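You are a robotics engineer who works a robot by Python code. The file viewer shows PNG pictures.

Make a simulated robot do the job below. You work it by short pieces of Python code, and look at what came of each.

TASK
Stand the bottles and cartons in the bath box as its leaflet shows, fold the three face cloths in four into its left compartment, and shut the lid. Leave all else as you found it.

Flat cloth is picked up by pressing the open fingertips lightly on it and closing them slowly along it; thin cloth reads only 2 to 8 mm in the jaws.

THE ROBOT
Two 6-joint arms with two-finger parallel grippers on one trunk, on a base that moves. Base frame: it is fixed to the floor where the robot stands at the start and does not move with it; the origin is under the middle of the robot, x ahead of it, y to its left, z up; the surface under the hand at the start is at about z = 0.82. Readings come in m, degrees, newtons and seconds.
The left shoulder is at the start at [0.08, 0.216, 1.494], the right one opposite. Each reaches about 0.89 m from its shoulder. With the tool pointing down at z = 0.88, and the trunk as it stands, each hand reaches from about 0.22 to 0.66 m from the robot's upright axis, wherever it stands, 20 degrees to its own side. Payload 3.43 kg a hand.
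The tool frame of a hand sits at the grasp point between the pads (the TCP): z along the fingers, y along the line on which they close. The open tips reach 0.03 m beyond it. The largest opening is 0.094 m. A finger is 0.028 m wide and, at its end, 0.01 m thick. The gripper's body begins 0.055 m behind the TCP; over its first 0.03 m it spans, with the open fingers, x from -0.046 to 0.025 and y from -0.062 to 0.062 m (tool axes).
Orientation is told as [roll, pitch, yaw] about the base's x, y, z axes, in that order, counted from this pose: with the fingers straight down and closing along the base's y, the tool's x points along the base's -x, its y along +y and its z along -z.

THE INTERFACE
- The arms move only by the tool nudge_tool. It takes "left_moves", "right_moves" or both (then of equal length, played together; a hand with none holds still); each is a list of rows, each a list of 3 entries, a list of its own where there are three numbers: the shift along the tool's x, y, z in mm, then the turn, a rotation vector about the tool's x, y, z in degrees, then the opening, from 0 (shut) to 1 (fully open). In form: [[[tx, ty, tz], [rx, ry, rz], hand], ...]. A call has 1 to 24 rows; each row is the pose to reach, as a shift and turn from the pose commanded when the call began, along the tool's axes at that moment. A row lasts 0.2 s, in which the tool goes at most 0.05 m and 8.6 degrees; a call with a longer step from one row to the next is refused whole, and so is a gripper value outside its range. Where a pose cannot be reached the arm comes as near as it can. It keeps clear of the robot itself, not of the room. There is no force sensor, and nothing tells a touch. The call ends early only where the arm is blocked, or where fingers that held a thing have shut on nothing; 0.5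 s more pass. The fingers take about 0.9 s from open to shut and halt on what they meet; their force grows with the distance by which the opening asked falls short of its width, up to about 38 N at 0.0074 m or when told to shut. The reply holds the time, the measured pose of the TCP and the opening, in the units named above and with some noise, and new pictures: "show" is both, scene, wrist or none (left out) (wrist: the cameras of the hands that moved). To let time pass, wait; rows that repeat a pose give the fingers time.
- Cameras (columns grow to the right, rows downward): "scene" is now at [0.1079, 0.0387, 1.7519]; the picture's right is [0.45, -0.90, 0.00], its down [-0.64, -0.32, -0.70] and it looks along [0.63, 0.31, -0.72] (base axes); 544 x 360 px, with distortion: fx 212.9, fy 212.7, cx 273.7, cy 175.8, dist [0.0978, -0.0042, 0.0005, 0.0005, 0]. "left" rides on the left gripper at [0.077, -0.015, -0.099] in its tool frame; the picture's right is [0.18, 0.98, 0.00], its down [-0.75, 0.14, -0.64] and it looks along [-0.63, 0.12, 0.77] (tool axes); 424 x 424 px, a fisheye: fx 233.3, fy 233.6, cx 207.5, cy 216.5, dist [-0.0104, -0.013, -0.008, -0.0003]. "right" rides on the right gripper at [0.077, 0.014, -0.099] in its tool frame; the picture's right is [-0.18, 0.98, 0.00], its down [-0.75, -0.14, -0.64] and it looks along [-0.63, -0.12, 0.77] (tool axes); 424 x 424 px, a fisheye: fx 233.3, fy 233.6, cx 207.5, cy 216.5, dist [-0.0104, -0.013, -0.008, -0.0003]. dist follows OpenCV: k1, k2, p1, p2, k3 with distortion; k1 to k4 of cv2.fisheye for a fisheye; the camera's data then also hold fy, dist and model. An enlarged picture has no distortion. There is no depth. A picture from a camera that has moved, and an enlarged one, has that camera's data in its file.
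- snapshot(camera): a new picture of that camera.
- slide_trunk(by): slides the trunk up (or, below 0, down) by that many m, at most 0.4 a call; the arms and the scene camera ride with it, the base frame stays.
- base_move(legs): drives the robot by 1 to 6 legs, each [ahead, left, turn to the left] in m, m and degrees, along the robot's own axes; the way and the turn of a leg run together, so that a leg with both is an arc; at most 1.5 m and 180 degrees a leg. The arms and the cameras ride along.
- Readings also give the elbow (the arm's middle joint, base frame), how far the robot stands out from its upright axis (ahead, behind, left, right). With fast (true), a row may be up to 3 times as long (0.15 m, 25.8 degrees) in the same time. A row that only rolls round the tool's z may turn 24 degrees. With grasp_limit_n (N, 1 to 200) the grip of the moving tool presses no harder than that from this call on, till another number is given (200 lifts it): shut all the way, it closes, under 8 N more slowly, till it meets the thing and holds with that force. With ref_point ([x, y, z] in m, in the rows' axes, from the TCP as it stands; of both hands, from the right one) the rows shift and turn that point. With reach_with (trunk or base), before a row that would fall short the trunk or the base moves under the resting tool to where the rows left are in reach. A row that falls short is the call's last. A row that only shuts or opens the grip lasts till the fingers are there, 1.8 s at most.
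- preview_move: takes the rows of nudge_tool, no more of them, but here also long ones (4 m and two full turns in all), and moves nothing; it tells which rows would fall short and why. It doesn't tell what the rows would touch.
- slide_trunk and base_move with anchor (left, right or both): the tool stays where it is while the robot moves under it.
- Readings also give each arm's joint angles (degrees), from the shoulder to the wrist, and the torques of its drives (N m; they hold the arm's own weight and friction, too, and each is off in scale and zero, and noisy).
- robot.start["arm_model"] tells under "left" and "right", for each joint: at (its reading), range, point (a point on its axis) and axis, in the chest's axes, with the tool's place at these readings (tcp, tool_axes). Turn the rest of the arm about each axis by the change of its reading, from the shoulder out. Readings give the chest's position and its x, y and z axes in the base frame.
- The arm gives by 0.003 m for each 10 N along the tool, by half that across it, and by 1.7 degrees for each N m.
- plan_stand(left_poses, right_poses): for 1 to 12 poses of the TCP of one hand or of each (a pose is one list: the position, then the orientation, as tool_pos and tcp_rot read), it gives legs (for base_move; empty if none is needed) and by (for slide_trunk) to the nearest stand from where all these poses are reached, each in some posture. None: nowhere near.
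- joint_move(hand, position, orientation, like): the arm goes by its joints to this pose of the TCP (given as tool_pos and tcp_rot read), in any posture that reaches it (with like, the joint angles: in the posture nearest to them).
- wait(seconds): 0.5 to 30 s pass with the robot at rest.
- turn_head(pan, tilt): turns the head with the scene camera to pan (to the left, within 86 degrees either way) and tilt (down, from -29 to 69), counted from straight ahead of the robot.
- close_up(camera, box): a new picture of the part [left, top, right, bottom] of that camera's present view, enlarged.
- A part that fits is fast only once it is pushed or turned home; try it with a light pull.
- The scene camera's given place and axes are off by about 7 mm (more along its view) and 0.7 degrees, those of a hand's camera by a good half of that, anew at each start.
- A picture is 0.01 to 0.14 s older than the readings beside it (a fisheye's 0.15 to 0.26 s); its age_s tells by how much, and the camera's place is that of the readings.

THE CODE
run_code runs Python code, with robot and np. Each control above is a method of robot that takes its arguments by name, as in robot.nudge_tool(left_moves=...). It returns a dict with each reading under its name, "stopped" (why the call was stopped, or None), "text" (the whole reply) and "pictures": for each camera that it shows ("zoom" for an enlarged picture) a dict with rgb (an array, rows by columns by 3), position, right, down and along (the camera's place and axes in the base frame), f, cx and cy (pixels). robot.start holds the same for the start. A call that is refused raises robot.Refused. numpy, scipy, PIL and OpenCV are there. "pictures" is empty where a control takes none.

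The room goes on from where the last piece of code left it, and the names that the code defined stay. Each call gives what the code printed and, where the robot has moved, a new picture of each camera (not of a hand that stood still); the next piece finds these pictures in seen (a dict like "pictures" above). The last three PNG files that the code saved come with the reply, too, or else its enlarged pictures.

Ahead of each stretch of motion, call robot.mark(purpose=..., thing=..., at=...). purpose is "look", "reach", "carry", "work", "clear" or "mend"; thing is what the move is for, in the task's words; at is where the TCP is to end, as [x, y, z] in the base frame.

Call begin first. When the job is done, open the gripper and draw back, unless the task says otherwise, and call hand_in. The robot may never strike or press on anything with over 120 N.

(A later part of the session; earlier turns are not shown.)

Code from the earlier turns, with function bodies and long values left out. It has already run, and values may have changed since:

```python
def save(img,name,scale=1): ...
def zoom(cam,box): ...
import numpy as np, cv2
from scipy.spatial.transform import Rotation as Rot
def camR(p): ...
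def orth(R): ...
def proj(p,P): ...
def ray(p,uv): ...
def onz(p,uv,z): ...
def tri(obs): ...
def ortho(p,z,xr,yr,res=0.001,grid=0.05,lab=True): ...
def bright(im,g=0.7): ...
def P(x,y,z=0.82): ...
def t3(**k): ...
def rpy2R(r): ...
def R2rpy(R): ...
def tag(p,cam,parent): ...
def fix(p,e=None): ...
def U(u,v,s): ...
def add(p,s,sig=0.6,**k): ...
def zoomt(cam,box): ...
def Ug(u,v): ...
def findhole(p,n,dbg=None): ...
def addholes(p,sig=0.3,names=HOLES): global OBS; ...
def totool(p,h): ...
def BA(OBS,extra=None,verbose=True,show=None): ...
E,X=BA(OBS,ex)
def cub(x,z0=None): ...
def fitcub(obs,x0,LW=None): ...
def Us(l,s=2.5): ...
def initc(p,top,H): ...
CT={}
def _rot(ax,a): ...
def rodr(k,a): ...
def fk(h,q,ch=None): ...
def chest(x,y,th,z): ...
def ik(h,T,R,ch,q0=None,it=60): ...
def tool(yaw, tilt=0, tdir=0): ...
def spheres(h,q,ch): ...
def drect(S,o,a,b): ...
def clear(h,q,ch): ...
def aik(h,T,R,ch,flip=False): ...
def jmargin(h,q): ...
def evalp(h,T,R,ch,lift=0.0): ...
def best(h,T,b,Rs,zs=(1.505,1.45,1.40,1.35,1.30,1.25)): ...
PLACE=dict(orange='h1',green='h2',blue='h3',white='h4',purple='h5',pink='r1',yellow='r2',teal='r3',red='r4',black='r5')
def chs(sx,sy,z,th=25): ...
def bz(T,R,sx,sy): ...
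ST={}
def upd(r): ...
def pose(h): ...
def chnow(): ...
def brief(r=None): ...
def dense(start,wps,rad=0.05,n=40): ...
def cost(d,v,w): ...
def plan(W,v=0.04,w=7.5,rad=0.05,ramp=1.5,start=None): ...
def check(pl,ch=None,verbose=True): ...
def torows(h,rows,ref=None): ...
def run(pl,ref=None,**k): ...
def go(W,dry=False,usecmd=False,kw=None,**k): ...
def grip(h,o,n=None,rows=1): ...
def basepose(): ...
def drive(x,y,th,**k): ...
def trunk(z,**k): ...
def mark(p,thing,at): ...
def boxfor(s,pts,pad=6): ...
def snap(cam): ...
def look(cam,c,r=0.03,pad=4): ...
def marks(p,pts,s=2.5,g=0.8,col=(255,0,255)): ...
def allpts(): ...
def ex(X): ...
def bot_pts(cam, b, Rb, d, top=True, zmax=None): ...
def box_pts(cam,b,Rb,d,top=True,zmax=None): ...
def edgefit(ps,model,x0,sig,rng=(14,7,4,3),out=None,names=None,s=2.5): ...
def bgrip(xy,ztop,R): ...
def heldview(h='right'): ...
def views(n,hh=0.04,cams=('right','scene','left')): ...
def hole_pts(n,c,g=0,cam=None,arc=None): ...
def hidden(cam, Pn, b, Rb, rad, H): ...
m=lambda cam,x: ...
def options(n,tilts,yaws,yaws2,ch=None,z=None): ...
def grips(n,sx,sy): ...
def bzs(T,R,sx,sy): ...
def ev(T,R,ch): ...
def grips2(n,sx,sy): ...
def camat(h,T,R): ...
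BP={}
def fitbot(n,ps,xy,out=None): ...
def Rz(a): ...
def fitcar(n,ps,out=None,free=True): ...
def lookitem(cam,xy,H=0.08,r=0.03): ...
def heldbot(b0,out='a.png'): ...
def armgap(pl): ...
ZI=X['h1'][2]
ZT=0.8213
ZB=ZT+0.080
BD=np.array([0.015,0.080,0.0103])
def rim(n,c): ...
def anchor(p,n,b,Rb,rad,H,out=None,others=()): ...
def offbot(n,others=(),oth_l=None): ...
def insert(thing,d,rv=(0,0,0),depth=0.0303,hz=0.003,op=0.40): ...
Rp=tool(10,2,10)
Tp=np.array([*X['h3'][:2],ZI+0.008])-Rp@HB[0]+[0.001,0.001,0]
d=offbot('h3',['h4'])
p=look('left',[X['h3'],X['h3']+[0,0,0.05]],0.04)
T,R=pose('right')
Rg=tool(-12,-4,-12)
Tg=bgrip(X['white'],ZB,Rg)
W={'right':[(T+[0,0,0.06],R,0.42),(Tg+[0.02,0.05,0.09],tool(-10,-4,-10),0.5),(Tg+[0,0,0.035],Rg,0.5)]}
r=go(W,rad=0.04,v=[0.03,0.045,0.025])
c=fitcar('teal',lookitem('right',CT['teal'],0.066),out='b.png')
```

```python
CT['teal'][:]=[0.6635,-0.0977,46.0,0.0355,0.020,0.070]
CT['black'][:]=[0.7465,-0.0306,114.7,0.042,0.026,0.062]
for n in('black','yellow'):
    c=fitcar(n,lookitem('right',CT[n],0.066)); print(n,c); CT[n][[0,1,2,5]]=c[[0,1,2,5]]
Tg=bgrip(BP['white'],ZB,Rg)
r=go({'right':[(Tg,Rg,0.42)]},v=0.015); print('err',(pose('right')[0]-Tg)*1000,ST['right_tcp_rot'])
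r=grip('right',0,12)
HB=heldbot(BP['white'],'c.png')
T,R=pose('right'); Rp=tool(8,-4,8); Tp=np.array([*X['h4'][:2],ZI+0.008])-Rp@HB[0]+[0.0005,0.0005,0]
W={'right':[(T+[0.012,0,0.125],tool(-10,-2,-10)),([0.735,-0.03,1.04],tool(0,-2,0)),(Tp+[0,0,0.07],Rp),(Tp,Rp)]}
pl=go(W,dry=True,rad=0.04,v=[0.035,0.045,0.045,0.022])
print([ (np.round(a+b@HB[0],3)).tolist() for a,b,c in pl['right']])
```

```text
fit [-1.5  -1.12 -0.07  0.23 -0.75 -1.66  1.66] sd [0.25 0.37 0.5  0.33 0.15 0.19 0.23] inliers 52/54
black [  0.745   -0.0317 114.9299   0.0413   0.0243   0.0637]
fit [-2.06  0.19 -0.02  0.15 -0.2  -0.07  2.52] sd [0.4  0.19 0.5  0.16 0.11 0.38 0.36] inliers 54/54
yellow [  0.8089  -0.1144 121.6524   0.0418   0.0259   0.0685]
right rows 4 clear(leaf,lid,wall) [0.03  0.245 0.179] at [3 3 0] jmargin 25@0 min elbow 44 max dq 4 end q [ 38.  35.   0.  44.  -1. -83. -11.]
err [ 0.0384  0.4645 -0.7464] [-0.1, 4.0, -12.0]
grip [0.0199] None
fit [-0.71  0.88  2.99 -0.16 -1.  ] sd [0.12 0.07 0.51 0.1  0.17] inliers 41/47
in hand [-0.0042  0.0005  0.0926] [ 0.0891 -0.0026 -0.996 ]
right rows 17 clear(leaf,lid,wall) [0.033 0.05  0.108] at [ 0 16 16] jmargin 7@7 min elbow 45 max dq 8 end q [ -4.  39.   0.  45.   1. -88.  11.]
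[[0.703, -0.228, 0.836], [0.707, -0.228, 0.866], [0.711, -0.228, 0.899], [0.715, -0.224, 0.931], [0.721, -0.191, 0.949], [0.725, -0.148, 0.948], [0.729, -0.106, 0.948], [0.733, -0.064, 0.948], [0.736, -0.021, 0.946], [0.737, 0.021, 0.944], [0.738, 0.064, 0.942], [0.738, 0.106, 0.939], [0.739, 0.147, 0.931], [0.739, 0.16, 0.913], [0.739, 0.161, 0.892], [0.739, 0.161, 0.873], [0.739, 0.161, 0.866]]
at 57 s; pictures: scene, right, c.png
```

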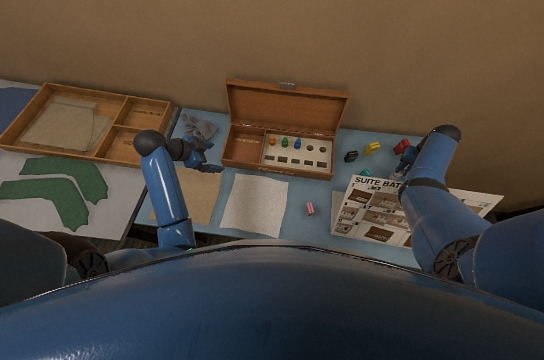

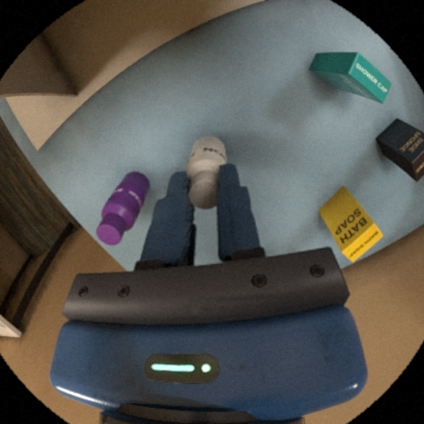

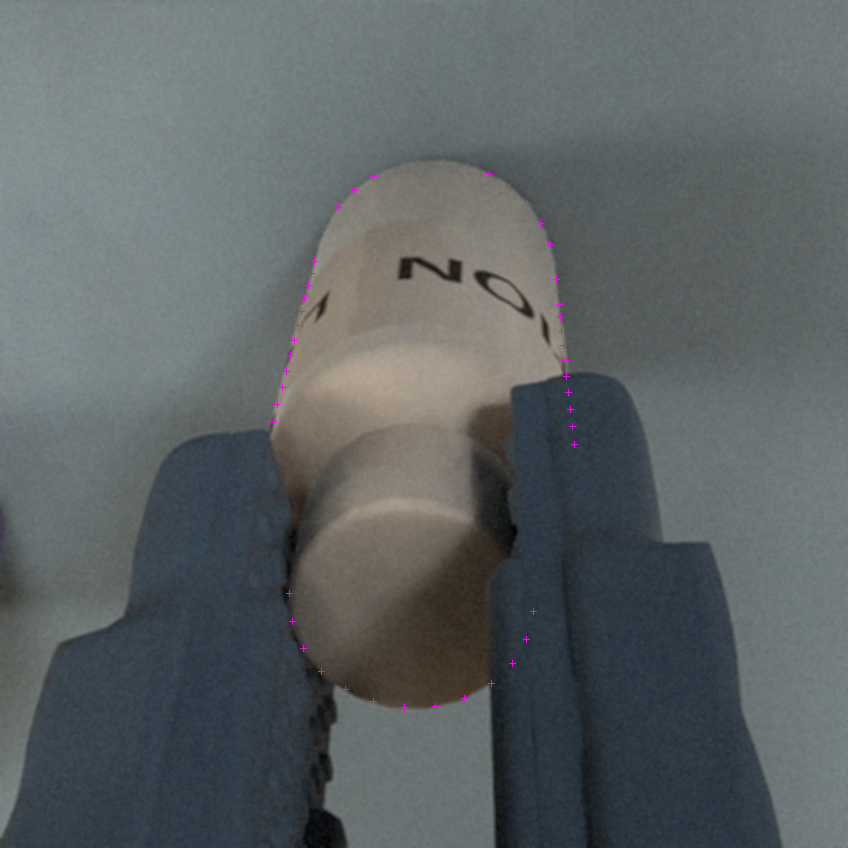

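```python
def heldbot(b0,out='a.png'):
    z=heldview()
    m=lambda cam,x: bot_pts(cam,np.array([b0[0],b0[1],ZT])+x[:3]/1000,Rot.from_rotvec(np.radians([x[3],x[4],0])).as_matrix(),BD+[x[5]/1000,0,x[5]/1000],zmax=0.04)
    x=edgefit(z,m,[0,0,0.3,0,0,0],[3,3,.1,.5,.5,.4],out=out,s=2)
    T,R=pose('right'); H=(R.T@(np.array([b0[0],b0[1],ZT])+x[:3]/1000-T),R.T@Rot.from_rotvec(np.radians([x[3],x[4],0])).as_matrix()); print('in hand',H[0],H[1][:,2]); return H
HB=heldbot(BP['white'],None)
Tp=np.array([*X['h4'][:2],ZI+0.008])-Rp@HB[0]+[0.0005,0.0005,0]
W={'right':[(T+[0.012,0,0.125],tool(-10,-2,-10)),([0.735,-0.03,1.04],tool(0,-2,0)),(Tp+[0,0,0.07],Rp),(Tp,Rp)]}
mark('carry','white bottle',Tp)
r=go(W,rad=0.04,v=[0.035,0.045,0.045,0.022]); brief(r)
d=offbot('h4',['h5'])
```

```text
fit [ 0.08  0.52  0.3   0.2  -0.51  0.17] sd [0.09 0.06 0.1  0.08 0.11 0.05] inliers 39/47
in hand [-0.0052  0.0003  0.0953] [ 0.0795 -0.0069 -0.9968]
right rows 17 clear(leaf,lid,wall) [0.033 0.051 0.109] at [ 0 16 16] jmargin 7@7 min elbow 46 max dq 8 end q [ -4.  38.   0.  46.   1. -89.  11.]
t 60.2 stopped: None | chest [0.0865, 0.1703, 1.4935] base [0.0851, 0.1693, 15.0]
  left [0.48, 0.5001, 1.0597] [3.4, -34.9, -51.0] w 0.0941 q [17.7, 0.0, 0.0, 114.2, 35.1, -102.9, -70.9] tq [-0.45, 9.21, 0.23, 6.7, 0.61, 0.26, 0.06]
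  right [0.7406, 0.1618, 0.9619] [0.0, 3.9, 7.8] w 0.0199 q [-3.9, 37.9, 0.0, 47.2, 0.8, -88.9, 10.9] tq [-0.4, 20.67, 0.48, 7.26, 0.08, 0.22, 0.11]
fit [ 1.5   1.12 -3.65  0.17] sd [0.2  0.15 0.5  0.05] inliers 36/36
fit [-0.29 -0.34 -2.68  0.07] sd [0.73 0.92 0.49 0.08] inliers 41/41
fit [-0.44 -0.96  0.14 -0.11 -5.24] sd [0.13 0.08 0.34 0.29 0.7 ] inliers 26/30
right only: bottom - hole [-0.1663  0.3101  8.28  ]
fit [-1.13 -0.76  1.91  1.21 -0.18] sd [0.07 0.08 0.13 0.22 0.29] inliers 46/69
both: bottom - hole (mm) [-0.8477  0.5097 10.0486] tilt [ 1.2145 -0.1838]
at 60 s; pictures: scene, right, b.png, a.png
```

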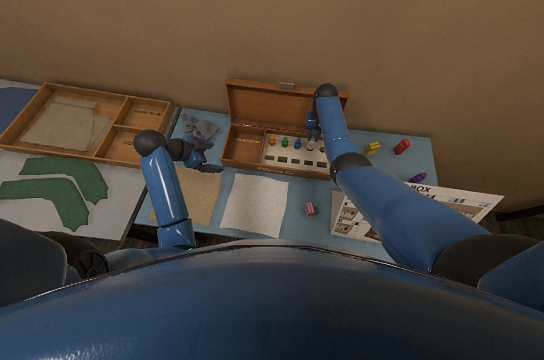

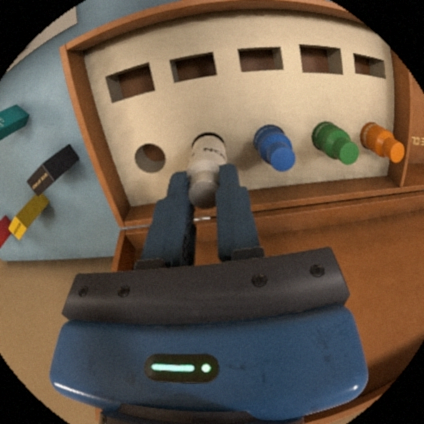

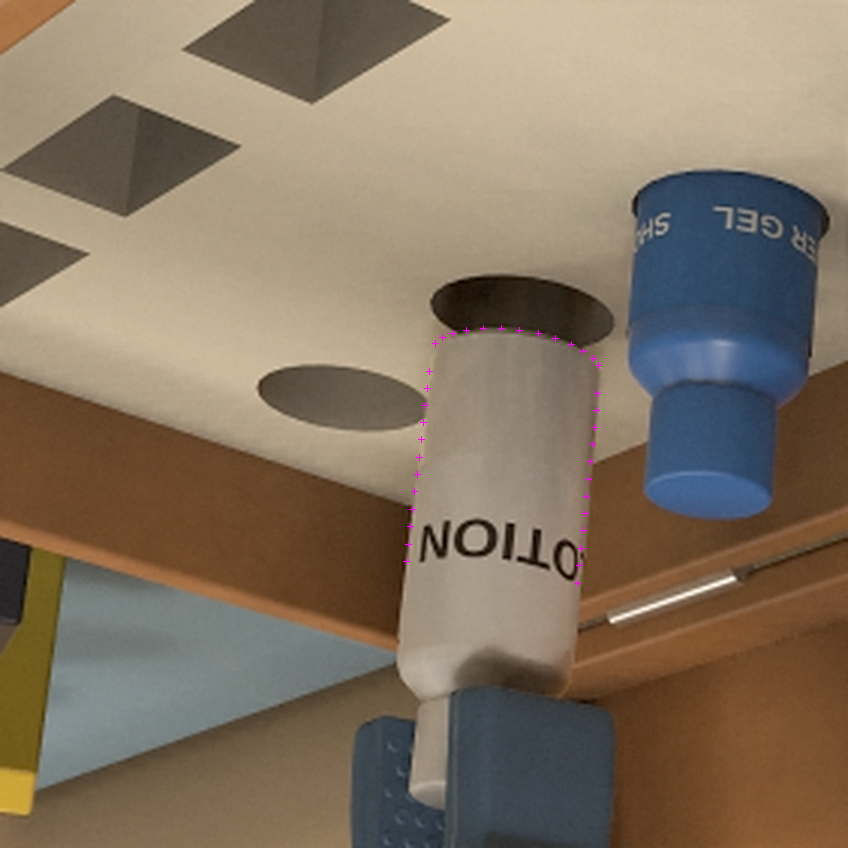

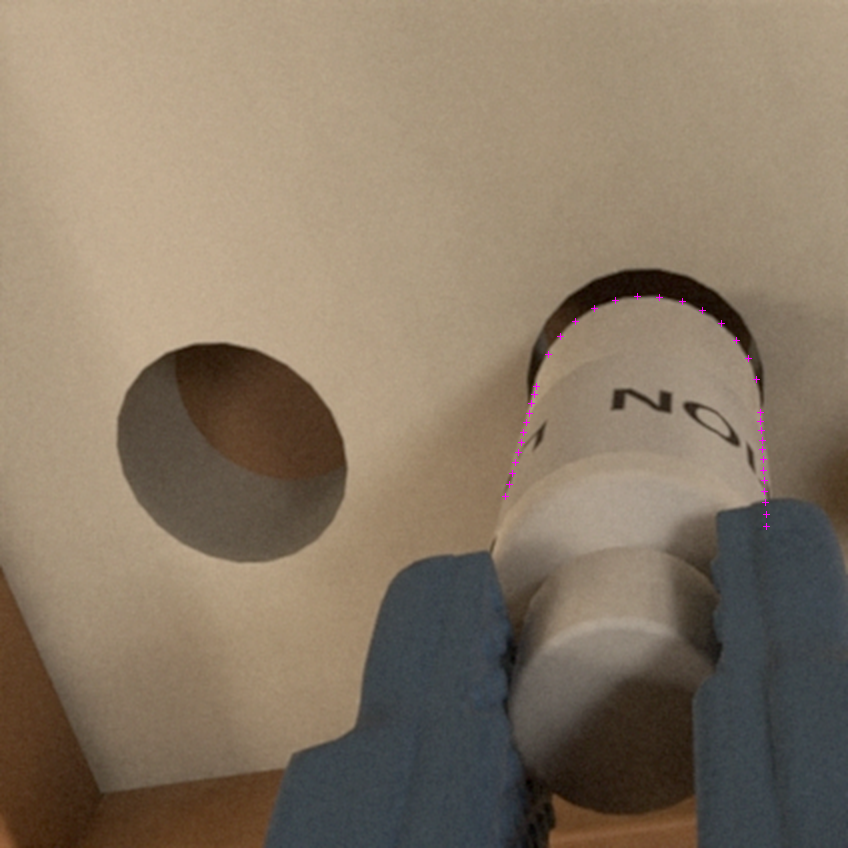

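```python
r=insert('white bottle',np.array([-0.0007,0.00045,0.009]))
p=look('left',[X['h4'],X['h4']+[0,0,0.05]],0.04); save(p['rgb'],'b.png',2)
X['purple'][:2]=[0.7055,-0.3095]
options('purple',(-2,0,2),(-25,-15),(6.7,15))
```

```text
right rows 9 clear(leaf,lid,wall) [0.075 0.038 0.109] at [0 8 8] jmargin 26@0 min elbow 32 max dq 3 end q [ -4.  42.   0.  32.   1. -78.  11.]
t 62.4 stopped: None | chest [0.086, 0.1699, 1.4936] base [0.0851, 0.1693, 15.0]
  left [0.4797, 0.4998, 1.0599] [3.5, -34.9, -51.0] w 0.0941 q [17.7, 0.0, 0.0, 114.2, 35.1, -102.9, -70.9] tq [-0.07, 9.06, 0.46, 7.01, 0.61, 0.28, -0.03]
  right [0.7411, 0.1609, 0.923] [0.0, 3.9, 7.8] w 0.0199 q [-3.8, 42.1, 0.0, 32.2, 0.8, -78.1, 10.6] tq [-0.61, 21.51, 0.62, 6.08, 0.07, 0.32, 0.04]
err [-0.2  -0.45  0.4 ]
tilt -2 pick | -25: --| -15: --
      place | 6: el 43 jm 34 cl [0.044 0.043]| 15: el 43 jm 34 cl [0.044 0.037]
tilt 0 pick | -25: el 27 jm 25 cl [0.048 0.321]| -15: el 27 jm 25 cl [0.048 0.32 ]
      place | 6: el 47 jm 34 cl [0.036 0.046]| 15: el 47 jm 34 cl [0.036 0.041]
tilt 2 pick | -25: el 34 jm 32 cl [0.038 0.321]| -15: el 34 jm 32 cl [0.038 0.32 ]
      place | 6: el 51 jm 34 cl [0.031 0.048]| 15: el 51 jm 34 cl [0.031 0.041]
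at 62 s; pictures: scene, right, b.png
```

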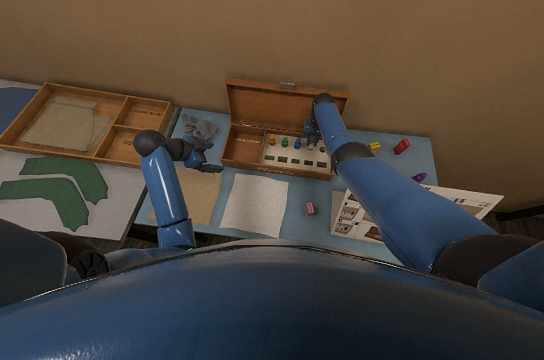

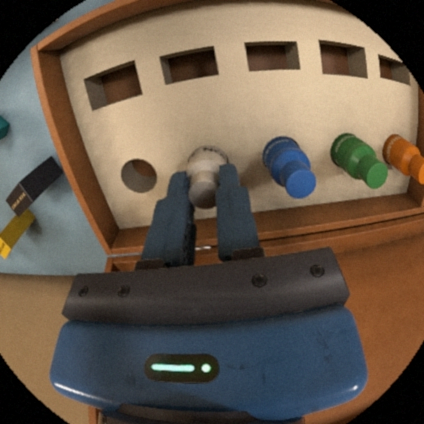

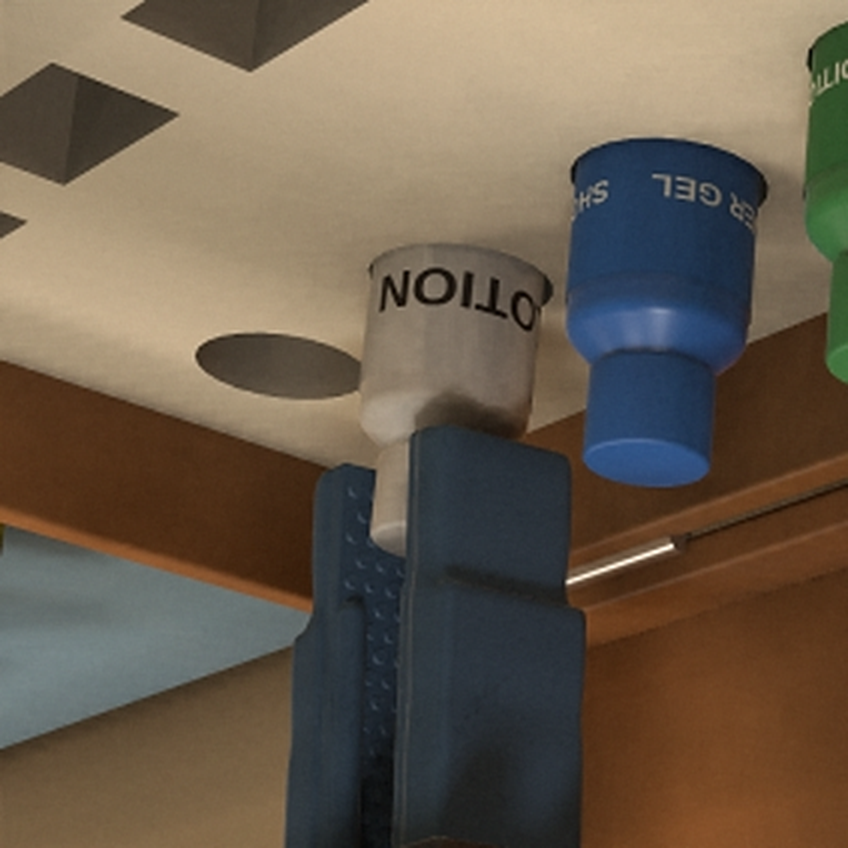

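```python
T,R=pose('right'); mark('clear','white bottle',T); r=grip('right',0.40)
T,R=pose('right'); Rg=tool(-15,1,-15); Tg=bgrip(X['purple'],ZB,Rg)
mark('reach','purple bottle',Tg)
W={'right':[(T+[0,0,0.06],R,0.42),([0.735,-0.05,1.0],tool(-3,-3,-3),0.5),(Tg+[0.005,0.03,0.085],Rg,0.5),(Tg+[0,0,0.035],Rg,0.5)]}
r=go(W,rad=0.04,v=[0.03,0.045,0.045,0.025]); brief(r)
BP['purple']=fitbot('purple',lookitem('right',X['purple']),X['purple'],out='a.png'); print(BP['purple'])
c=fitcar('red',lookitem('right',CT['red'],0.08),out='b.png'); print(c)
```

```text
grip [0.0378] None
right rows 16 clear(leaf,lid,wall) [0.038 0.041 0.109] at [6 0 0] jmargin 14@7 min elbow 36 max dq 9 end q [ 46.  38.   0.  45.   0. -82. -16.]
t 66.8 stopped: None | chest [0.0863, 0.1694, 1.4935] base [0.0851, 0.1694, 15.0]
  left [0.4799, 0.4995, 1.06] [3.5, -34.9, -51.0] w 0.0941 q [17.7, 0.0, 0.0, 114.2, 35.1, -102.9, -70.9] tq [-0.46, 8.87, 0.32, 7.07, 0.57, 0.27, 0.03]
  right [0.7068, -0.3103, 0.9517] [0.1, -0.9, -14.5] w 0.0479 q [45.8, 38.6, 0.0, 44.2, 0.3, -81.9, -16.5] tq [0.28, 20.82, 0.19, 6.98, 0.02, 0.18, 0.07]
fit [-0.71 -1.88 -3.01] sd [0.1  0.06 0.24] inliers 37/49
[ 0.7048 -0.3114]
fit [-5.81 -1.21 -0.04 -0.57  0.34 -1.32  2.74] sd [0.51 0.1  0.5  0.37 0.44 0.15 0.35] inliers 44/47
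[ 0.8442 -0.2397 25.9348  0.0363  0.0187  0.0827]
at 67 s; pictures: scene, right, a.png, b.png
```

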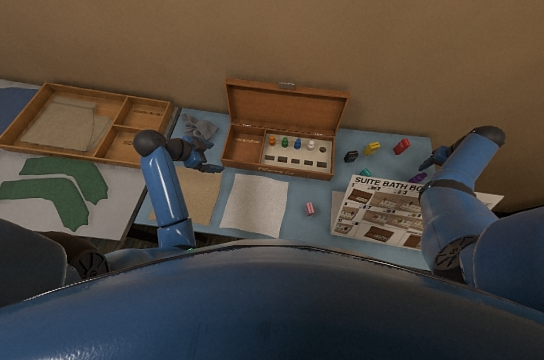

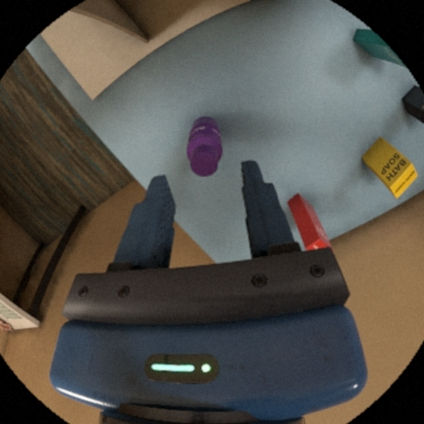

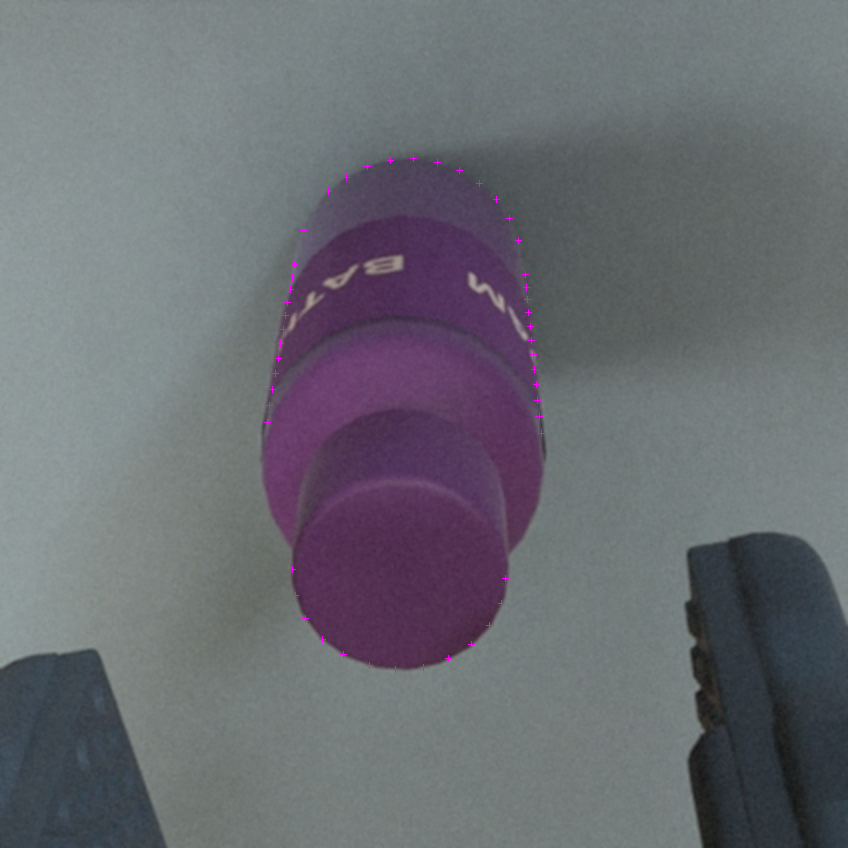

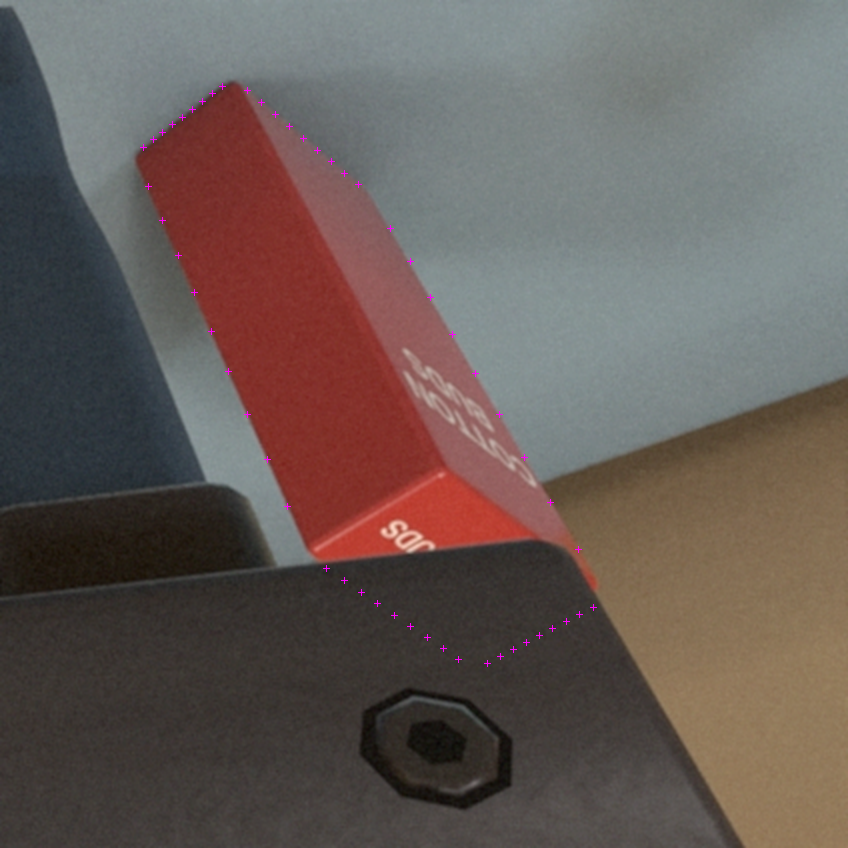

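```python
CT['red'][:]=[0.847,-0.2395,26.2,0.036,0.020,0.081]
BP['purple']=np.array([0.7042,-0.3110]); Tg=bgrip(BP['purple'],ZB,Rg)
r=go({'right':[(Tg,Rg,0.42)]},v=0.015); print('err',(pose('right')[0]-Tg)*1000,ST['right_tcp_rot'])
r=grip('right',0,12)
HB=heldbot(BP['purple'],'c.png')
T,R=pose('right'); Rp=tool(7,1,7); Tp=np.array([*X['h5'][:2],ZI+0.008])-Rp@HB[0]+[0.0005,0.0005,0]
W={'right':[(T+[0.012,0,0.125],tool(-12,1,-12)),([0.735,-0.08,1.04],tool(0,0,0)),(Tp+[0,0,0.07],Rp),(Tp,Rp)]}
mark('carry','purple bottle',Tp)
r=go(W,rad=0.04,v=[0.035,0.045,0.045,0.022]); brief(r)
d=offbot('h5',['r5'],['r5'])
```

```text
right rows 4 clear(leaf,lid,wall) [0.041 0.322 0.194] at [3 3 0] jmargin 30@3 min elbow 32 max dq 5 end q [ 46.  42.   0.  32.   0. -73. -16.]
err [-0.2291  0.3006  0.3034] [-0.3, -1.0, -15.4]
grip [0.0199] None
fit [0.2  0.72 0.3  0.65 0.01 0.01] sd [0.1  0.07 0.1  0.09 0.12 0.05] inliers 36/48
in hand [0.001  0.0006 0.0961] [-0.0206 -0.0161 -0.9997]
right rows 17 clear(leaf,lid,wall) [0.04  0.061 0.121] at [16 16 14] jmargin 9@8 min elbow 37 max dq 9 end q [  2.  31.   0.  59.  -0. -89.   6.]
t 73.9 stopped: None | chest [0.0863, 0.1702, 1.4935] base [0.0851, 0.1693, 15.0]
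  left [0.4799, 0.5, 1.0598] [3.5, -34.9, -51.0] w 0.0941 q [17.7, 0.0, 0.0, 114.2, 35.1, -102.9, -70.9] tq [-0.22, 9.23, 0.52, 6.81, 0.6, 0.26, 0.05]
  right [0.7456, 0.1006, 0.9636] [0.2, -1.2, 7.2] w 0.0199 q [2.2, 30.8, 0.0, 60.0, 0.1, -89.5, 5.5] tq [-0.27, 19.0, 0.02, 7.49, 0.1, 0.28, 0.03]
fit [ 1.24  0.84 -2.52  0.13] sd [0.05 0.06 0.3  0.04] inliers 42/42
fit [-0.65 -0.12 -2.36  0.15] sd [0.43 0.69 0.35 0.06] inliers 50/51
fit [-0.36 -0.73  0.01  0.77 -0.46] sd [0.16 0.13 0.3  0.33 0.9 ] inliers 28/33
right only: bottom - hole [0.1495 0.0353 9.1173]
fit [-1.44 -0.55  3.21  1.21  0.39] sd [0.11 0.12 0.15 0.3  0.34] inliers 57/67
both: bottom - hole (mm) [-0.9251  0.2244 12.3084] tilt [1.2103 0.3884]
at 74 s; pictures: scene, right, b.png, a.png
```

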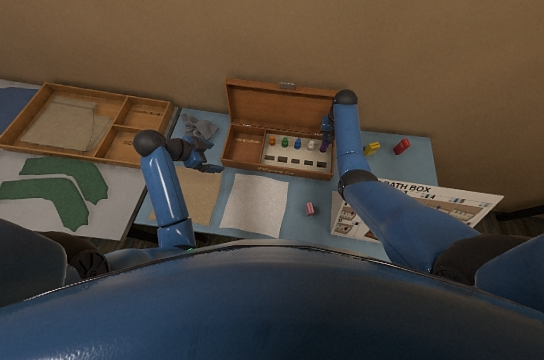

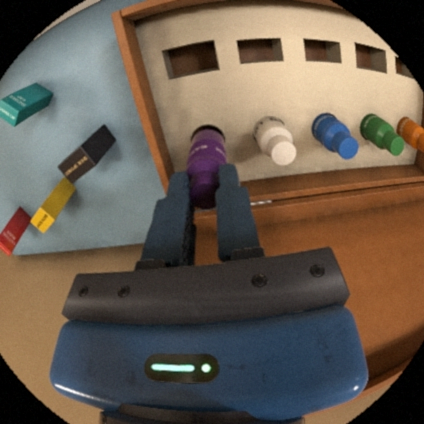

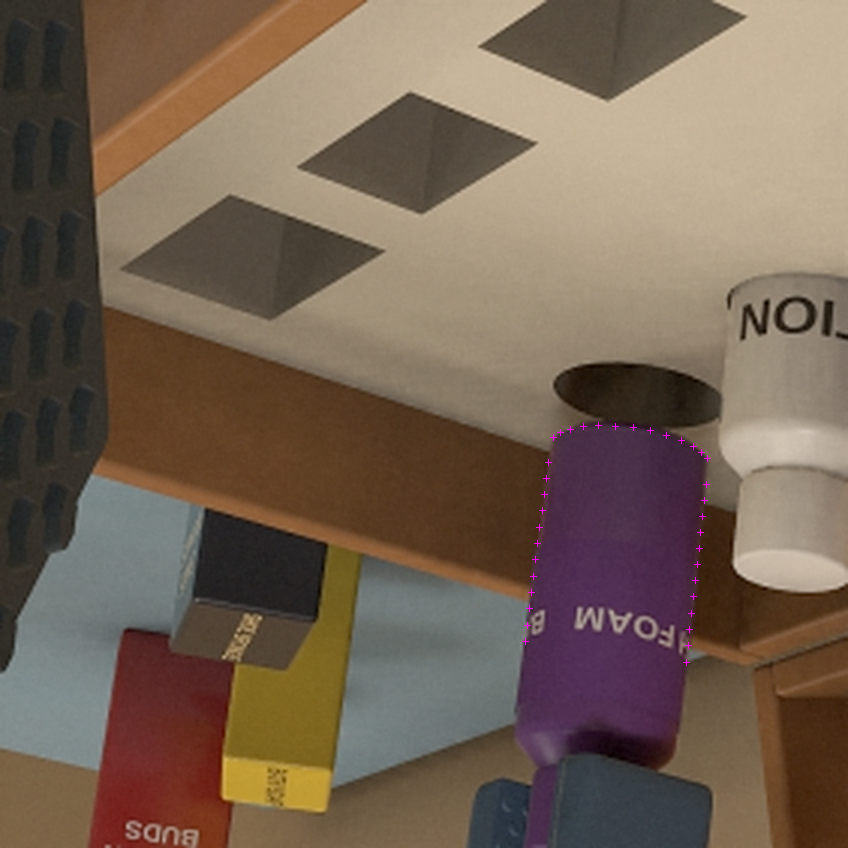

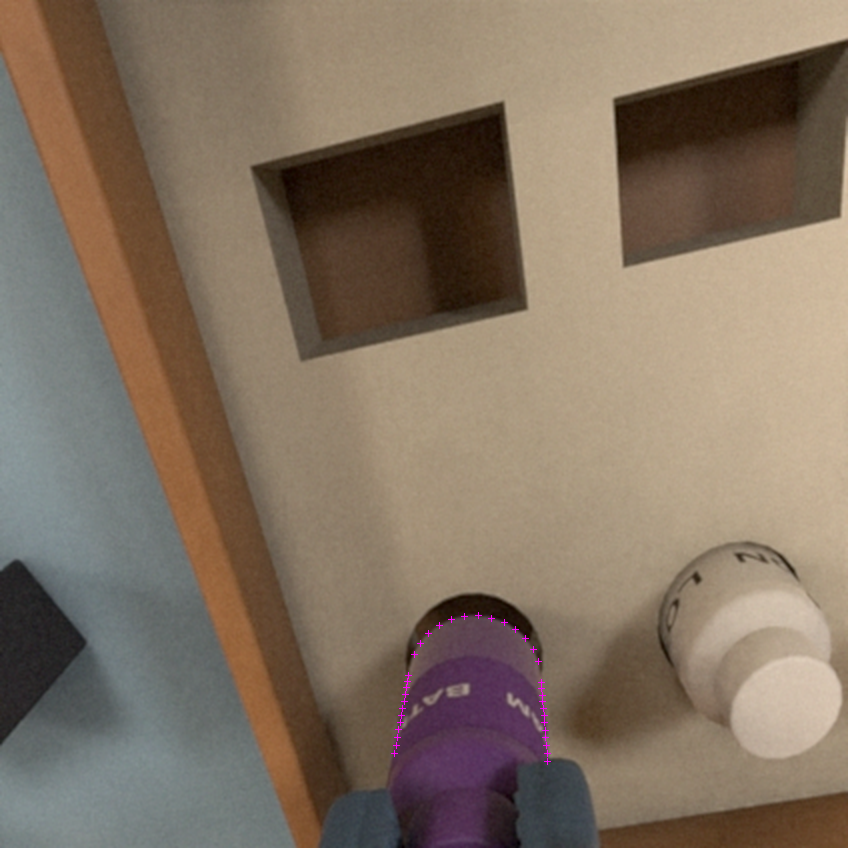

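```python
r=insert('purple bottle',np.array([-0.0008,0.0002,0.0115]),(0.7,0,0))
p=look('left',[X['h5'],X['h5']+[0,0,0.05]],0.04); save(p['rgb'],'b.png',2)
def cgrip(c,R,zb=None,dep=0.010): return np.array([c[0],c[1],(ZT if zb is None else zb)+c[5]-dep])-0.020*R[:,2]
def copt(n,tilts,ch=None):
    ch=ch or chnow(); c=CT[n]; a=(c[2]+90)%180-90; h=X[PLACE[n]]
    f=lambda q: '--' if q is None else 'el %.0f jm %.0f q7 %.0f cl %s'%(q[3],jmargin('right',q),q[6],np.round(clear('right',q,ch)[:2],3))
    for t in tilts:
        R=tool(a,t,a); s='tilt %d pick %.0f: '%(t,a)+f(aik('right',cgrip(c,R),R,ch))
        for b in(96.7,-83.3): R=tool(b,t,b); s+=' | place %.0f: '%b+f(aik('right',cgrip([*h[:2],0,0,0,c[5]],R,ZI-0.031),R,ch))
        print(s)
for n,ts in(('pink',(-8,0,8,15)),('yellow',(12,18,24,28)),('teal',(-27,-20)),('black',(-18,-12,-6))): print(n); copt(n,ts)
```

```text
right rows 10 clear(leaf,lid,wall) [0.034 0.046 0.12 ] at [9 9 4] jmargin 26@0 min elbow 48 max dq 2 end q [  2.  33.   0.  48.  -1. -80.   6.]
t 76.2 stopped: None | chest [0.0859, 0.17, 1.4936] base [0.0851, 0.1694, 15.0]
  left [0.4797, 0.4999, 1.06] [3.5, -34.9, -51.0] w 0.0941 q [17.7, 0.0, 0.0, 114.2, 35.1, -102.9, -70.9] tq [-0.52, 8.57, 0.24, 6.85, 0.59, 0.28, 0.02]
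  right [0.7462, 0.1013, 0.9236] [-0.3, -1.5, 7.2] w 0.0199 q [1.9, 32.6, 0.0, 49.7, -0.4, -80.8, 5.8] tq [-0.08, 17.37, 0.38, 5.8, 0.05, 0.11, 0.04]
err [-0.2    -0.274   1.7941]
pink
tilt -8 pick 26: el 99 jm 18 q7 2 cl [0.04  0.288] | place 97: -- | place -83: el 41 jm 39 q7 118 cl [0.128 0.076]
tilt 0 pick 26: el 104 jm 26 q7 2 cl [0.034 0.3  ] | place 97: el 32 jm 30 q7 -57 cl [0.153 0.076] | place -83: el 32 jm 30 q7 123 cl [0.153 0.076]
tilt 8 pick 26: el 107 jm 35 q7 2 cl [0.03  0.313] | place 97: el 41 jm 39 q7 -62 cl [0.128 0.076] | place -83: --
tilt 15 pick 26: el 109 jm 38 q7 3 cl [0.027 0.323] | place 97: el 46 jm 44 q7 -67 cl [0.111 0.076] | place -83: --
yellow
tilt 12 pick -58: -- | place 97: el 59 jm 36 q7 -69 cl [0.083 0.075] | place -83: el 40 jm 33 q7 124 cl [0.14  0.075]
tilt 18 pick -58: -- | place 97: el 60 jm 38 q7 -73 cl [0.071 0.075] | place -83: el 28 jm 26 q7 128 cl [0.162 0.075]
tilt 24 pick -58: el 26 jm 24 q7 68 cl [0.041 0.072] | place 97: el 60 jm 39 q7 -77 cl [0.061 0.075] | place -83: --
tilt 28 pick -58: el 28 jm 26 q7 72 cl [0.031 0.069] | place 97: el 59 jm 40 q7 -80 cl [0.052 0.075] | place -83: --
teal
tilt -27 pick 46: el 43 jm 22 q7 -44 cl [0.009 0.123] | place 97: el 33 jm 29 q7 -54 cl [0.14  0.075] | place -83: el 64 jm 35 q7 95 cl [0.016 0.075]
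tilt -20 pick 46: el 54 jm 22 q7 -48 cl [-0.001  0.148] | place 97: el 45 jm 28 q7 -59 cl [0.12  0.075] | place -83: el 65 jm 34 q7 100 cl [0.034 0.075]
black
tilt -18 pick -65: -- | place 97: el 62 jm 27 q7 -73 cl [0.05  0.075] | place -83: el 67 jm 29 q7 87 cl [-0.018  0.075]
tilt -12 pick -65: el 27 jm 25 q7 56 cl [0.046 0.06 ] | place 97: el 66 jm 27 q7 -77 cl [0.036 0.075] | place -83: el 69 jm 29 q7 90 cl [-0.014  0.075]
tilt -6 pick -65: el 38 jm 36 q7 60 cl [0.026 0.06 ] | place 97: el 68 jm 28 q7 -80 cl [0.023 0.075] | place -83: el 69 jm 29 q7 94 cl [-0.004  0.075]
at 76 s; pictures: scene, right, b.png
```

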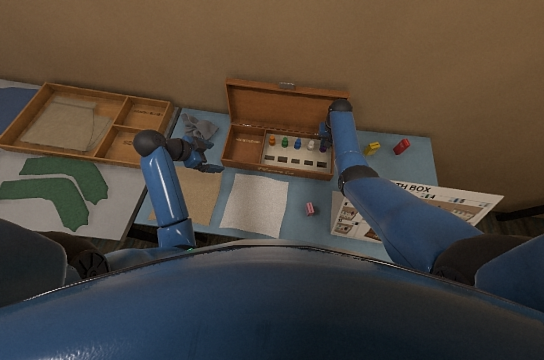

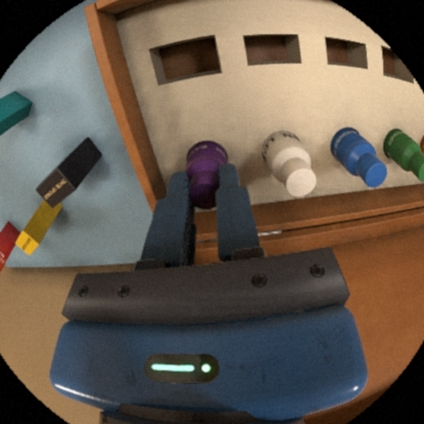

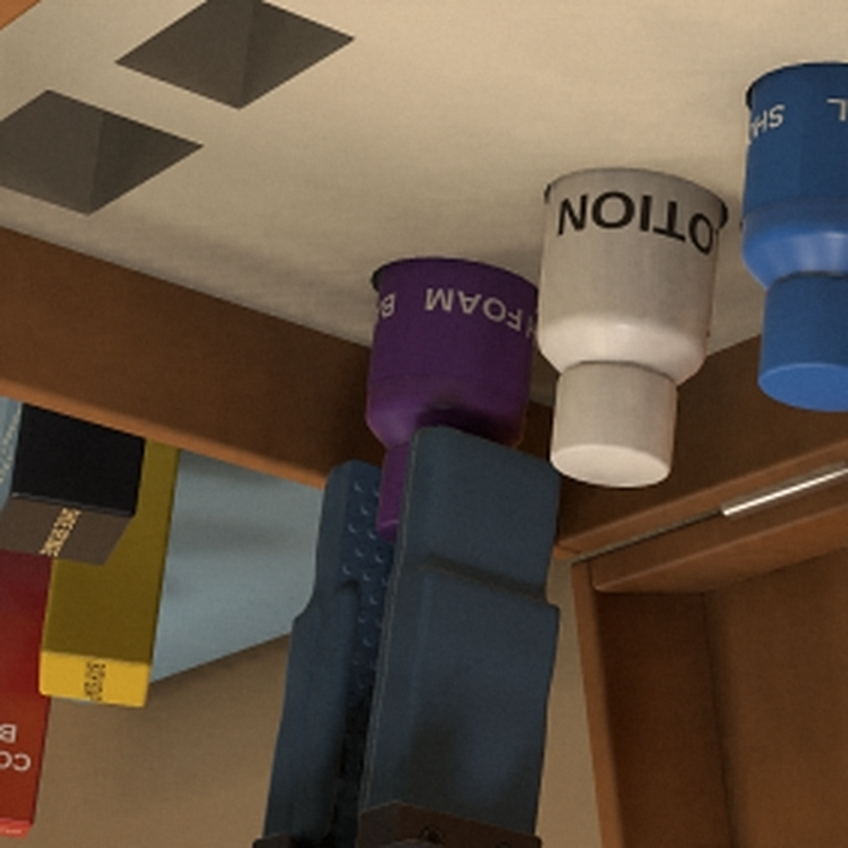

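```python
T,R=pose('right'); mark('clear','purple bottle',T); r=grip('right',0.40)
def cgrip(c,R,zb=None,dep=0.008): return np.array([c[0],c[1],(ZT if zb is None else zb)+c[5]-dep])-0.020*R[:,2]
T,R=pose('right'); c=CT['pink']; Rg=tool(c[2],4,c[2]); Tg=cgrip(c,Rg)
mark('reach','pink carton',Tg)
W={'right':[(T+[-0.005,0.005,0.06],R,0.42),([0.56,0.125,0.985],tool(15,6,15),0.48),(Tg+[0.003,0.005,0.08],tool(c[2],7,c[2]),0.5),(Tg+[0,0,0.04],Rg,0.5)]}
r=go(W,rad=0.04,v=[0.03,0.045,0.045,0.025]); brief(r)
c=fitcar('pink',lookitem('right',CT['pink'],0.056),out='a.png'); print(c)
```

```text
grip [0.0381] None
right rows 12 clear(leaf,lid,wall) [0.034 0.051 0.122] at [0 0 0] jmargin 14@5 min elbow 52 max dq 12 end q [-14. -17.   0. 113.  -0. -92.   2.]
t 79.9 stopped: None | chest [0.0861, 0.1699, 1.4935] base [0.0852, 0.1694, 15.0]
  left [0.4798, 0.4998, 1.0599] [3.5, -34.9, -51.0] w 0.0941 q [17.7, 0.0, 0.0, 114.2, 35.1, -102.9, -70.9] tq [-0.26, 8.99, 0.35, 6.95, 0.61, 0.25, 0.02]
  right [0.4481, 0.1058, 0.9283] [-0.1, -4.0, 26.3] w 0.047 q [-13.7, -17.4, 0.0, 113.4, -0.3, -92.0, 2.3] tq [-0.27, 4.18, 0.42, 7.47, 0.26, 0.25, 0.07]
fit [-1.38  0.22 -0.04  0.05 -1.48 -0.45  4.  ] sd [0.27 0.08 0.5  0.15 0.35 0.1  0.48] inliers 52/54
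[ 0.448   0.1057 26.3509  0.041   0.0196  0.0595]
at 80 s; pictures: scene, right, a.png
```

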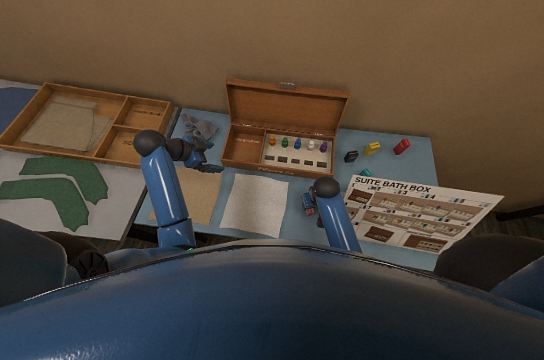

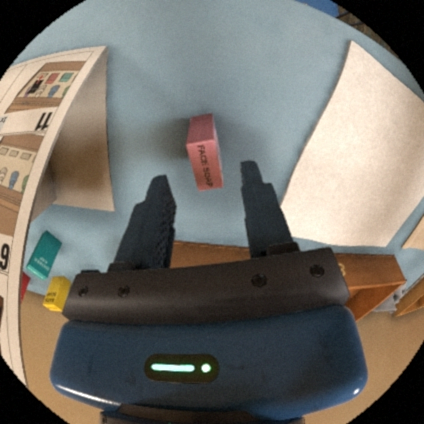

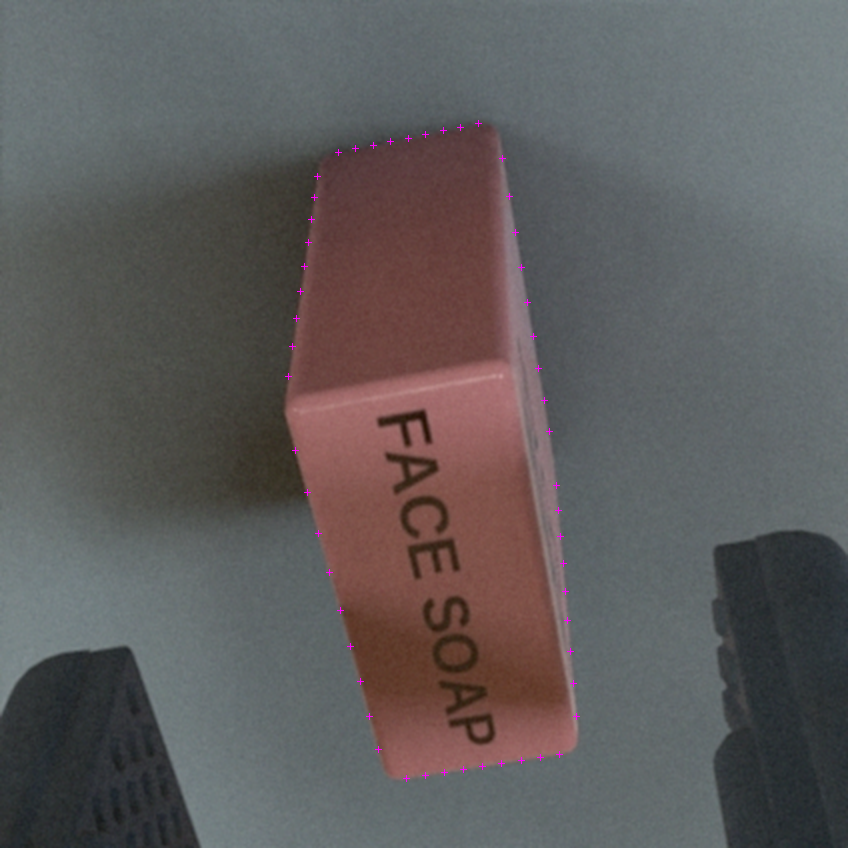

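```python
CT['pink'][:]=[0.4483,0.1057,26.35,0.0415,0.0198,0.059]; c=CT['pink']; Rg=tool(c[2],4,c[2]); Tg=cgrip(c,Rg)
r=go({'right':[(Tg,Rg,0.40)]},v=0.015); print('err',(pose('right')[0]-Tg)*1000,ST['right_tcp_rot'])
r=grip('right',0,6)
def heldcar(n,yaw,out='a.png'):
    c=CT[n]; z=look('right',[[c[0],c[1],ZT],[c[0],c[1],ZT+c[5]]],0.03)
    RR=lambda x: Rot.from_rotvec(np.radians([x[3],x[4],0])).as_matrix()@Rz(yaw+x[5])
    m=lambda cam,x: box_pts(cam,np.array([c[0],c[1],ZT])+x[:3]/1000,RR(x),c[3:]+x[6:]/1000)
    x=edgefit(z,m,[0,0,0.2,0,0,0,0,0,0],[2,2,.1,.4,.3,1.5,.3,.3,.5],out=out,s=2,rng=(10,6,4,3))
    T,R=pose('right'); H=(R.T@(np.array([c[0],c[1],ZT])+x[:3]/1000-T),R.T@RR(x)); print('in hand',H[0],H[1][:,2],H[1][:,0]); return H
HB=heldcar('pink',c[2])
def placepose(n,yaw,dz=0.008,off=(0.0005,0.0005,0)):
    Rp=Rz(yaw)@HB[1].T; return np.array([*X[PLACE[n]][:2],ZI+dz])-Rp@HB[0]+off,Rp
T,R=pose('right'); Tp,Rp=placepose('pink',96.7); print(Tp,R2rpy(Rp))
W={'right':[(T+[0,0.005,0.10],tool(32,6,32)),(Tp+[0,0,0.052],Rp),(Tp,Rp)]}
pl=go(W,dry=True,rad=0.035,v=[0.035,0.045,0.022],w=8.3)
print([ (np.round(a+b@HB[0],3)).tolist() for a,b,c_ in pl['right']])
def gap1(pl,h='right'):
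    o='left' if h=='right' else 'right'; return armgap({h:pl[h],o:[(*pose(o),1)]*len(pl[h])})
print(gap1(pl))
```

```text
right rows 4 clear(leaf,lid,wall) [0.032 0.309 0.407] at [3 3 0] jmargin 24@0 min elbow 107 max dq 2 end q [-14. -17.   0. 107.  -0. -86.   2.]
err [ 0.7502 -0.1808 -0.4513] [-0.1, -3.8, 26.3]
grip [0.0193] None
fit [ 0.48  0.72  0.2  -0.02  0.15  2.51 -0.14 -0.23  0.06] sd [0.16 0.09 0.1  0.13 0.28 0.24 0.26 0.14 0.3 ] inliers 36/48
in hand [0.0033 0.0009 0.0702] [-0.0688 -0.0026 -0.9976] [-0.9966  0.0449  0.0687]
[0.6395 0.3298 0.9366] [-0.1476 -3.9476 94.1393]
right rows 14 clear(leaf,lid,wall) [0.033 0.08  0.183] at [ 0 13 13] jmargin 12@5 min elbow 52 max dq 11 end q [-24.  32.   0.  52.   3. -82. -56.]
[[0.449, 0.107, 0.833], [0.45, 0.109, 0.865], [0.451, 0.113, 0.9], [0.466, 0.13, 0.92], [0.489, 0.158, 0.921], [0.514, 0.187, 0.92], [0.539, 0.216, 0.92], [0.564, 0.245, 0.92], [0.589, 0.274, 0.919], [0.613, 0.302, 0.919], [0.633, 0.325, 0.912], [0.639, 0.331, 0.893], [0.639, 0.331, 0.873], [0.639, 0.331, 0.866]]
(np.float64(0.148), 10)
at 83 s; pictures: scene, right, a.png
```

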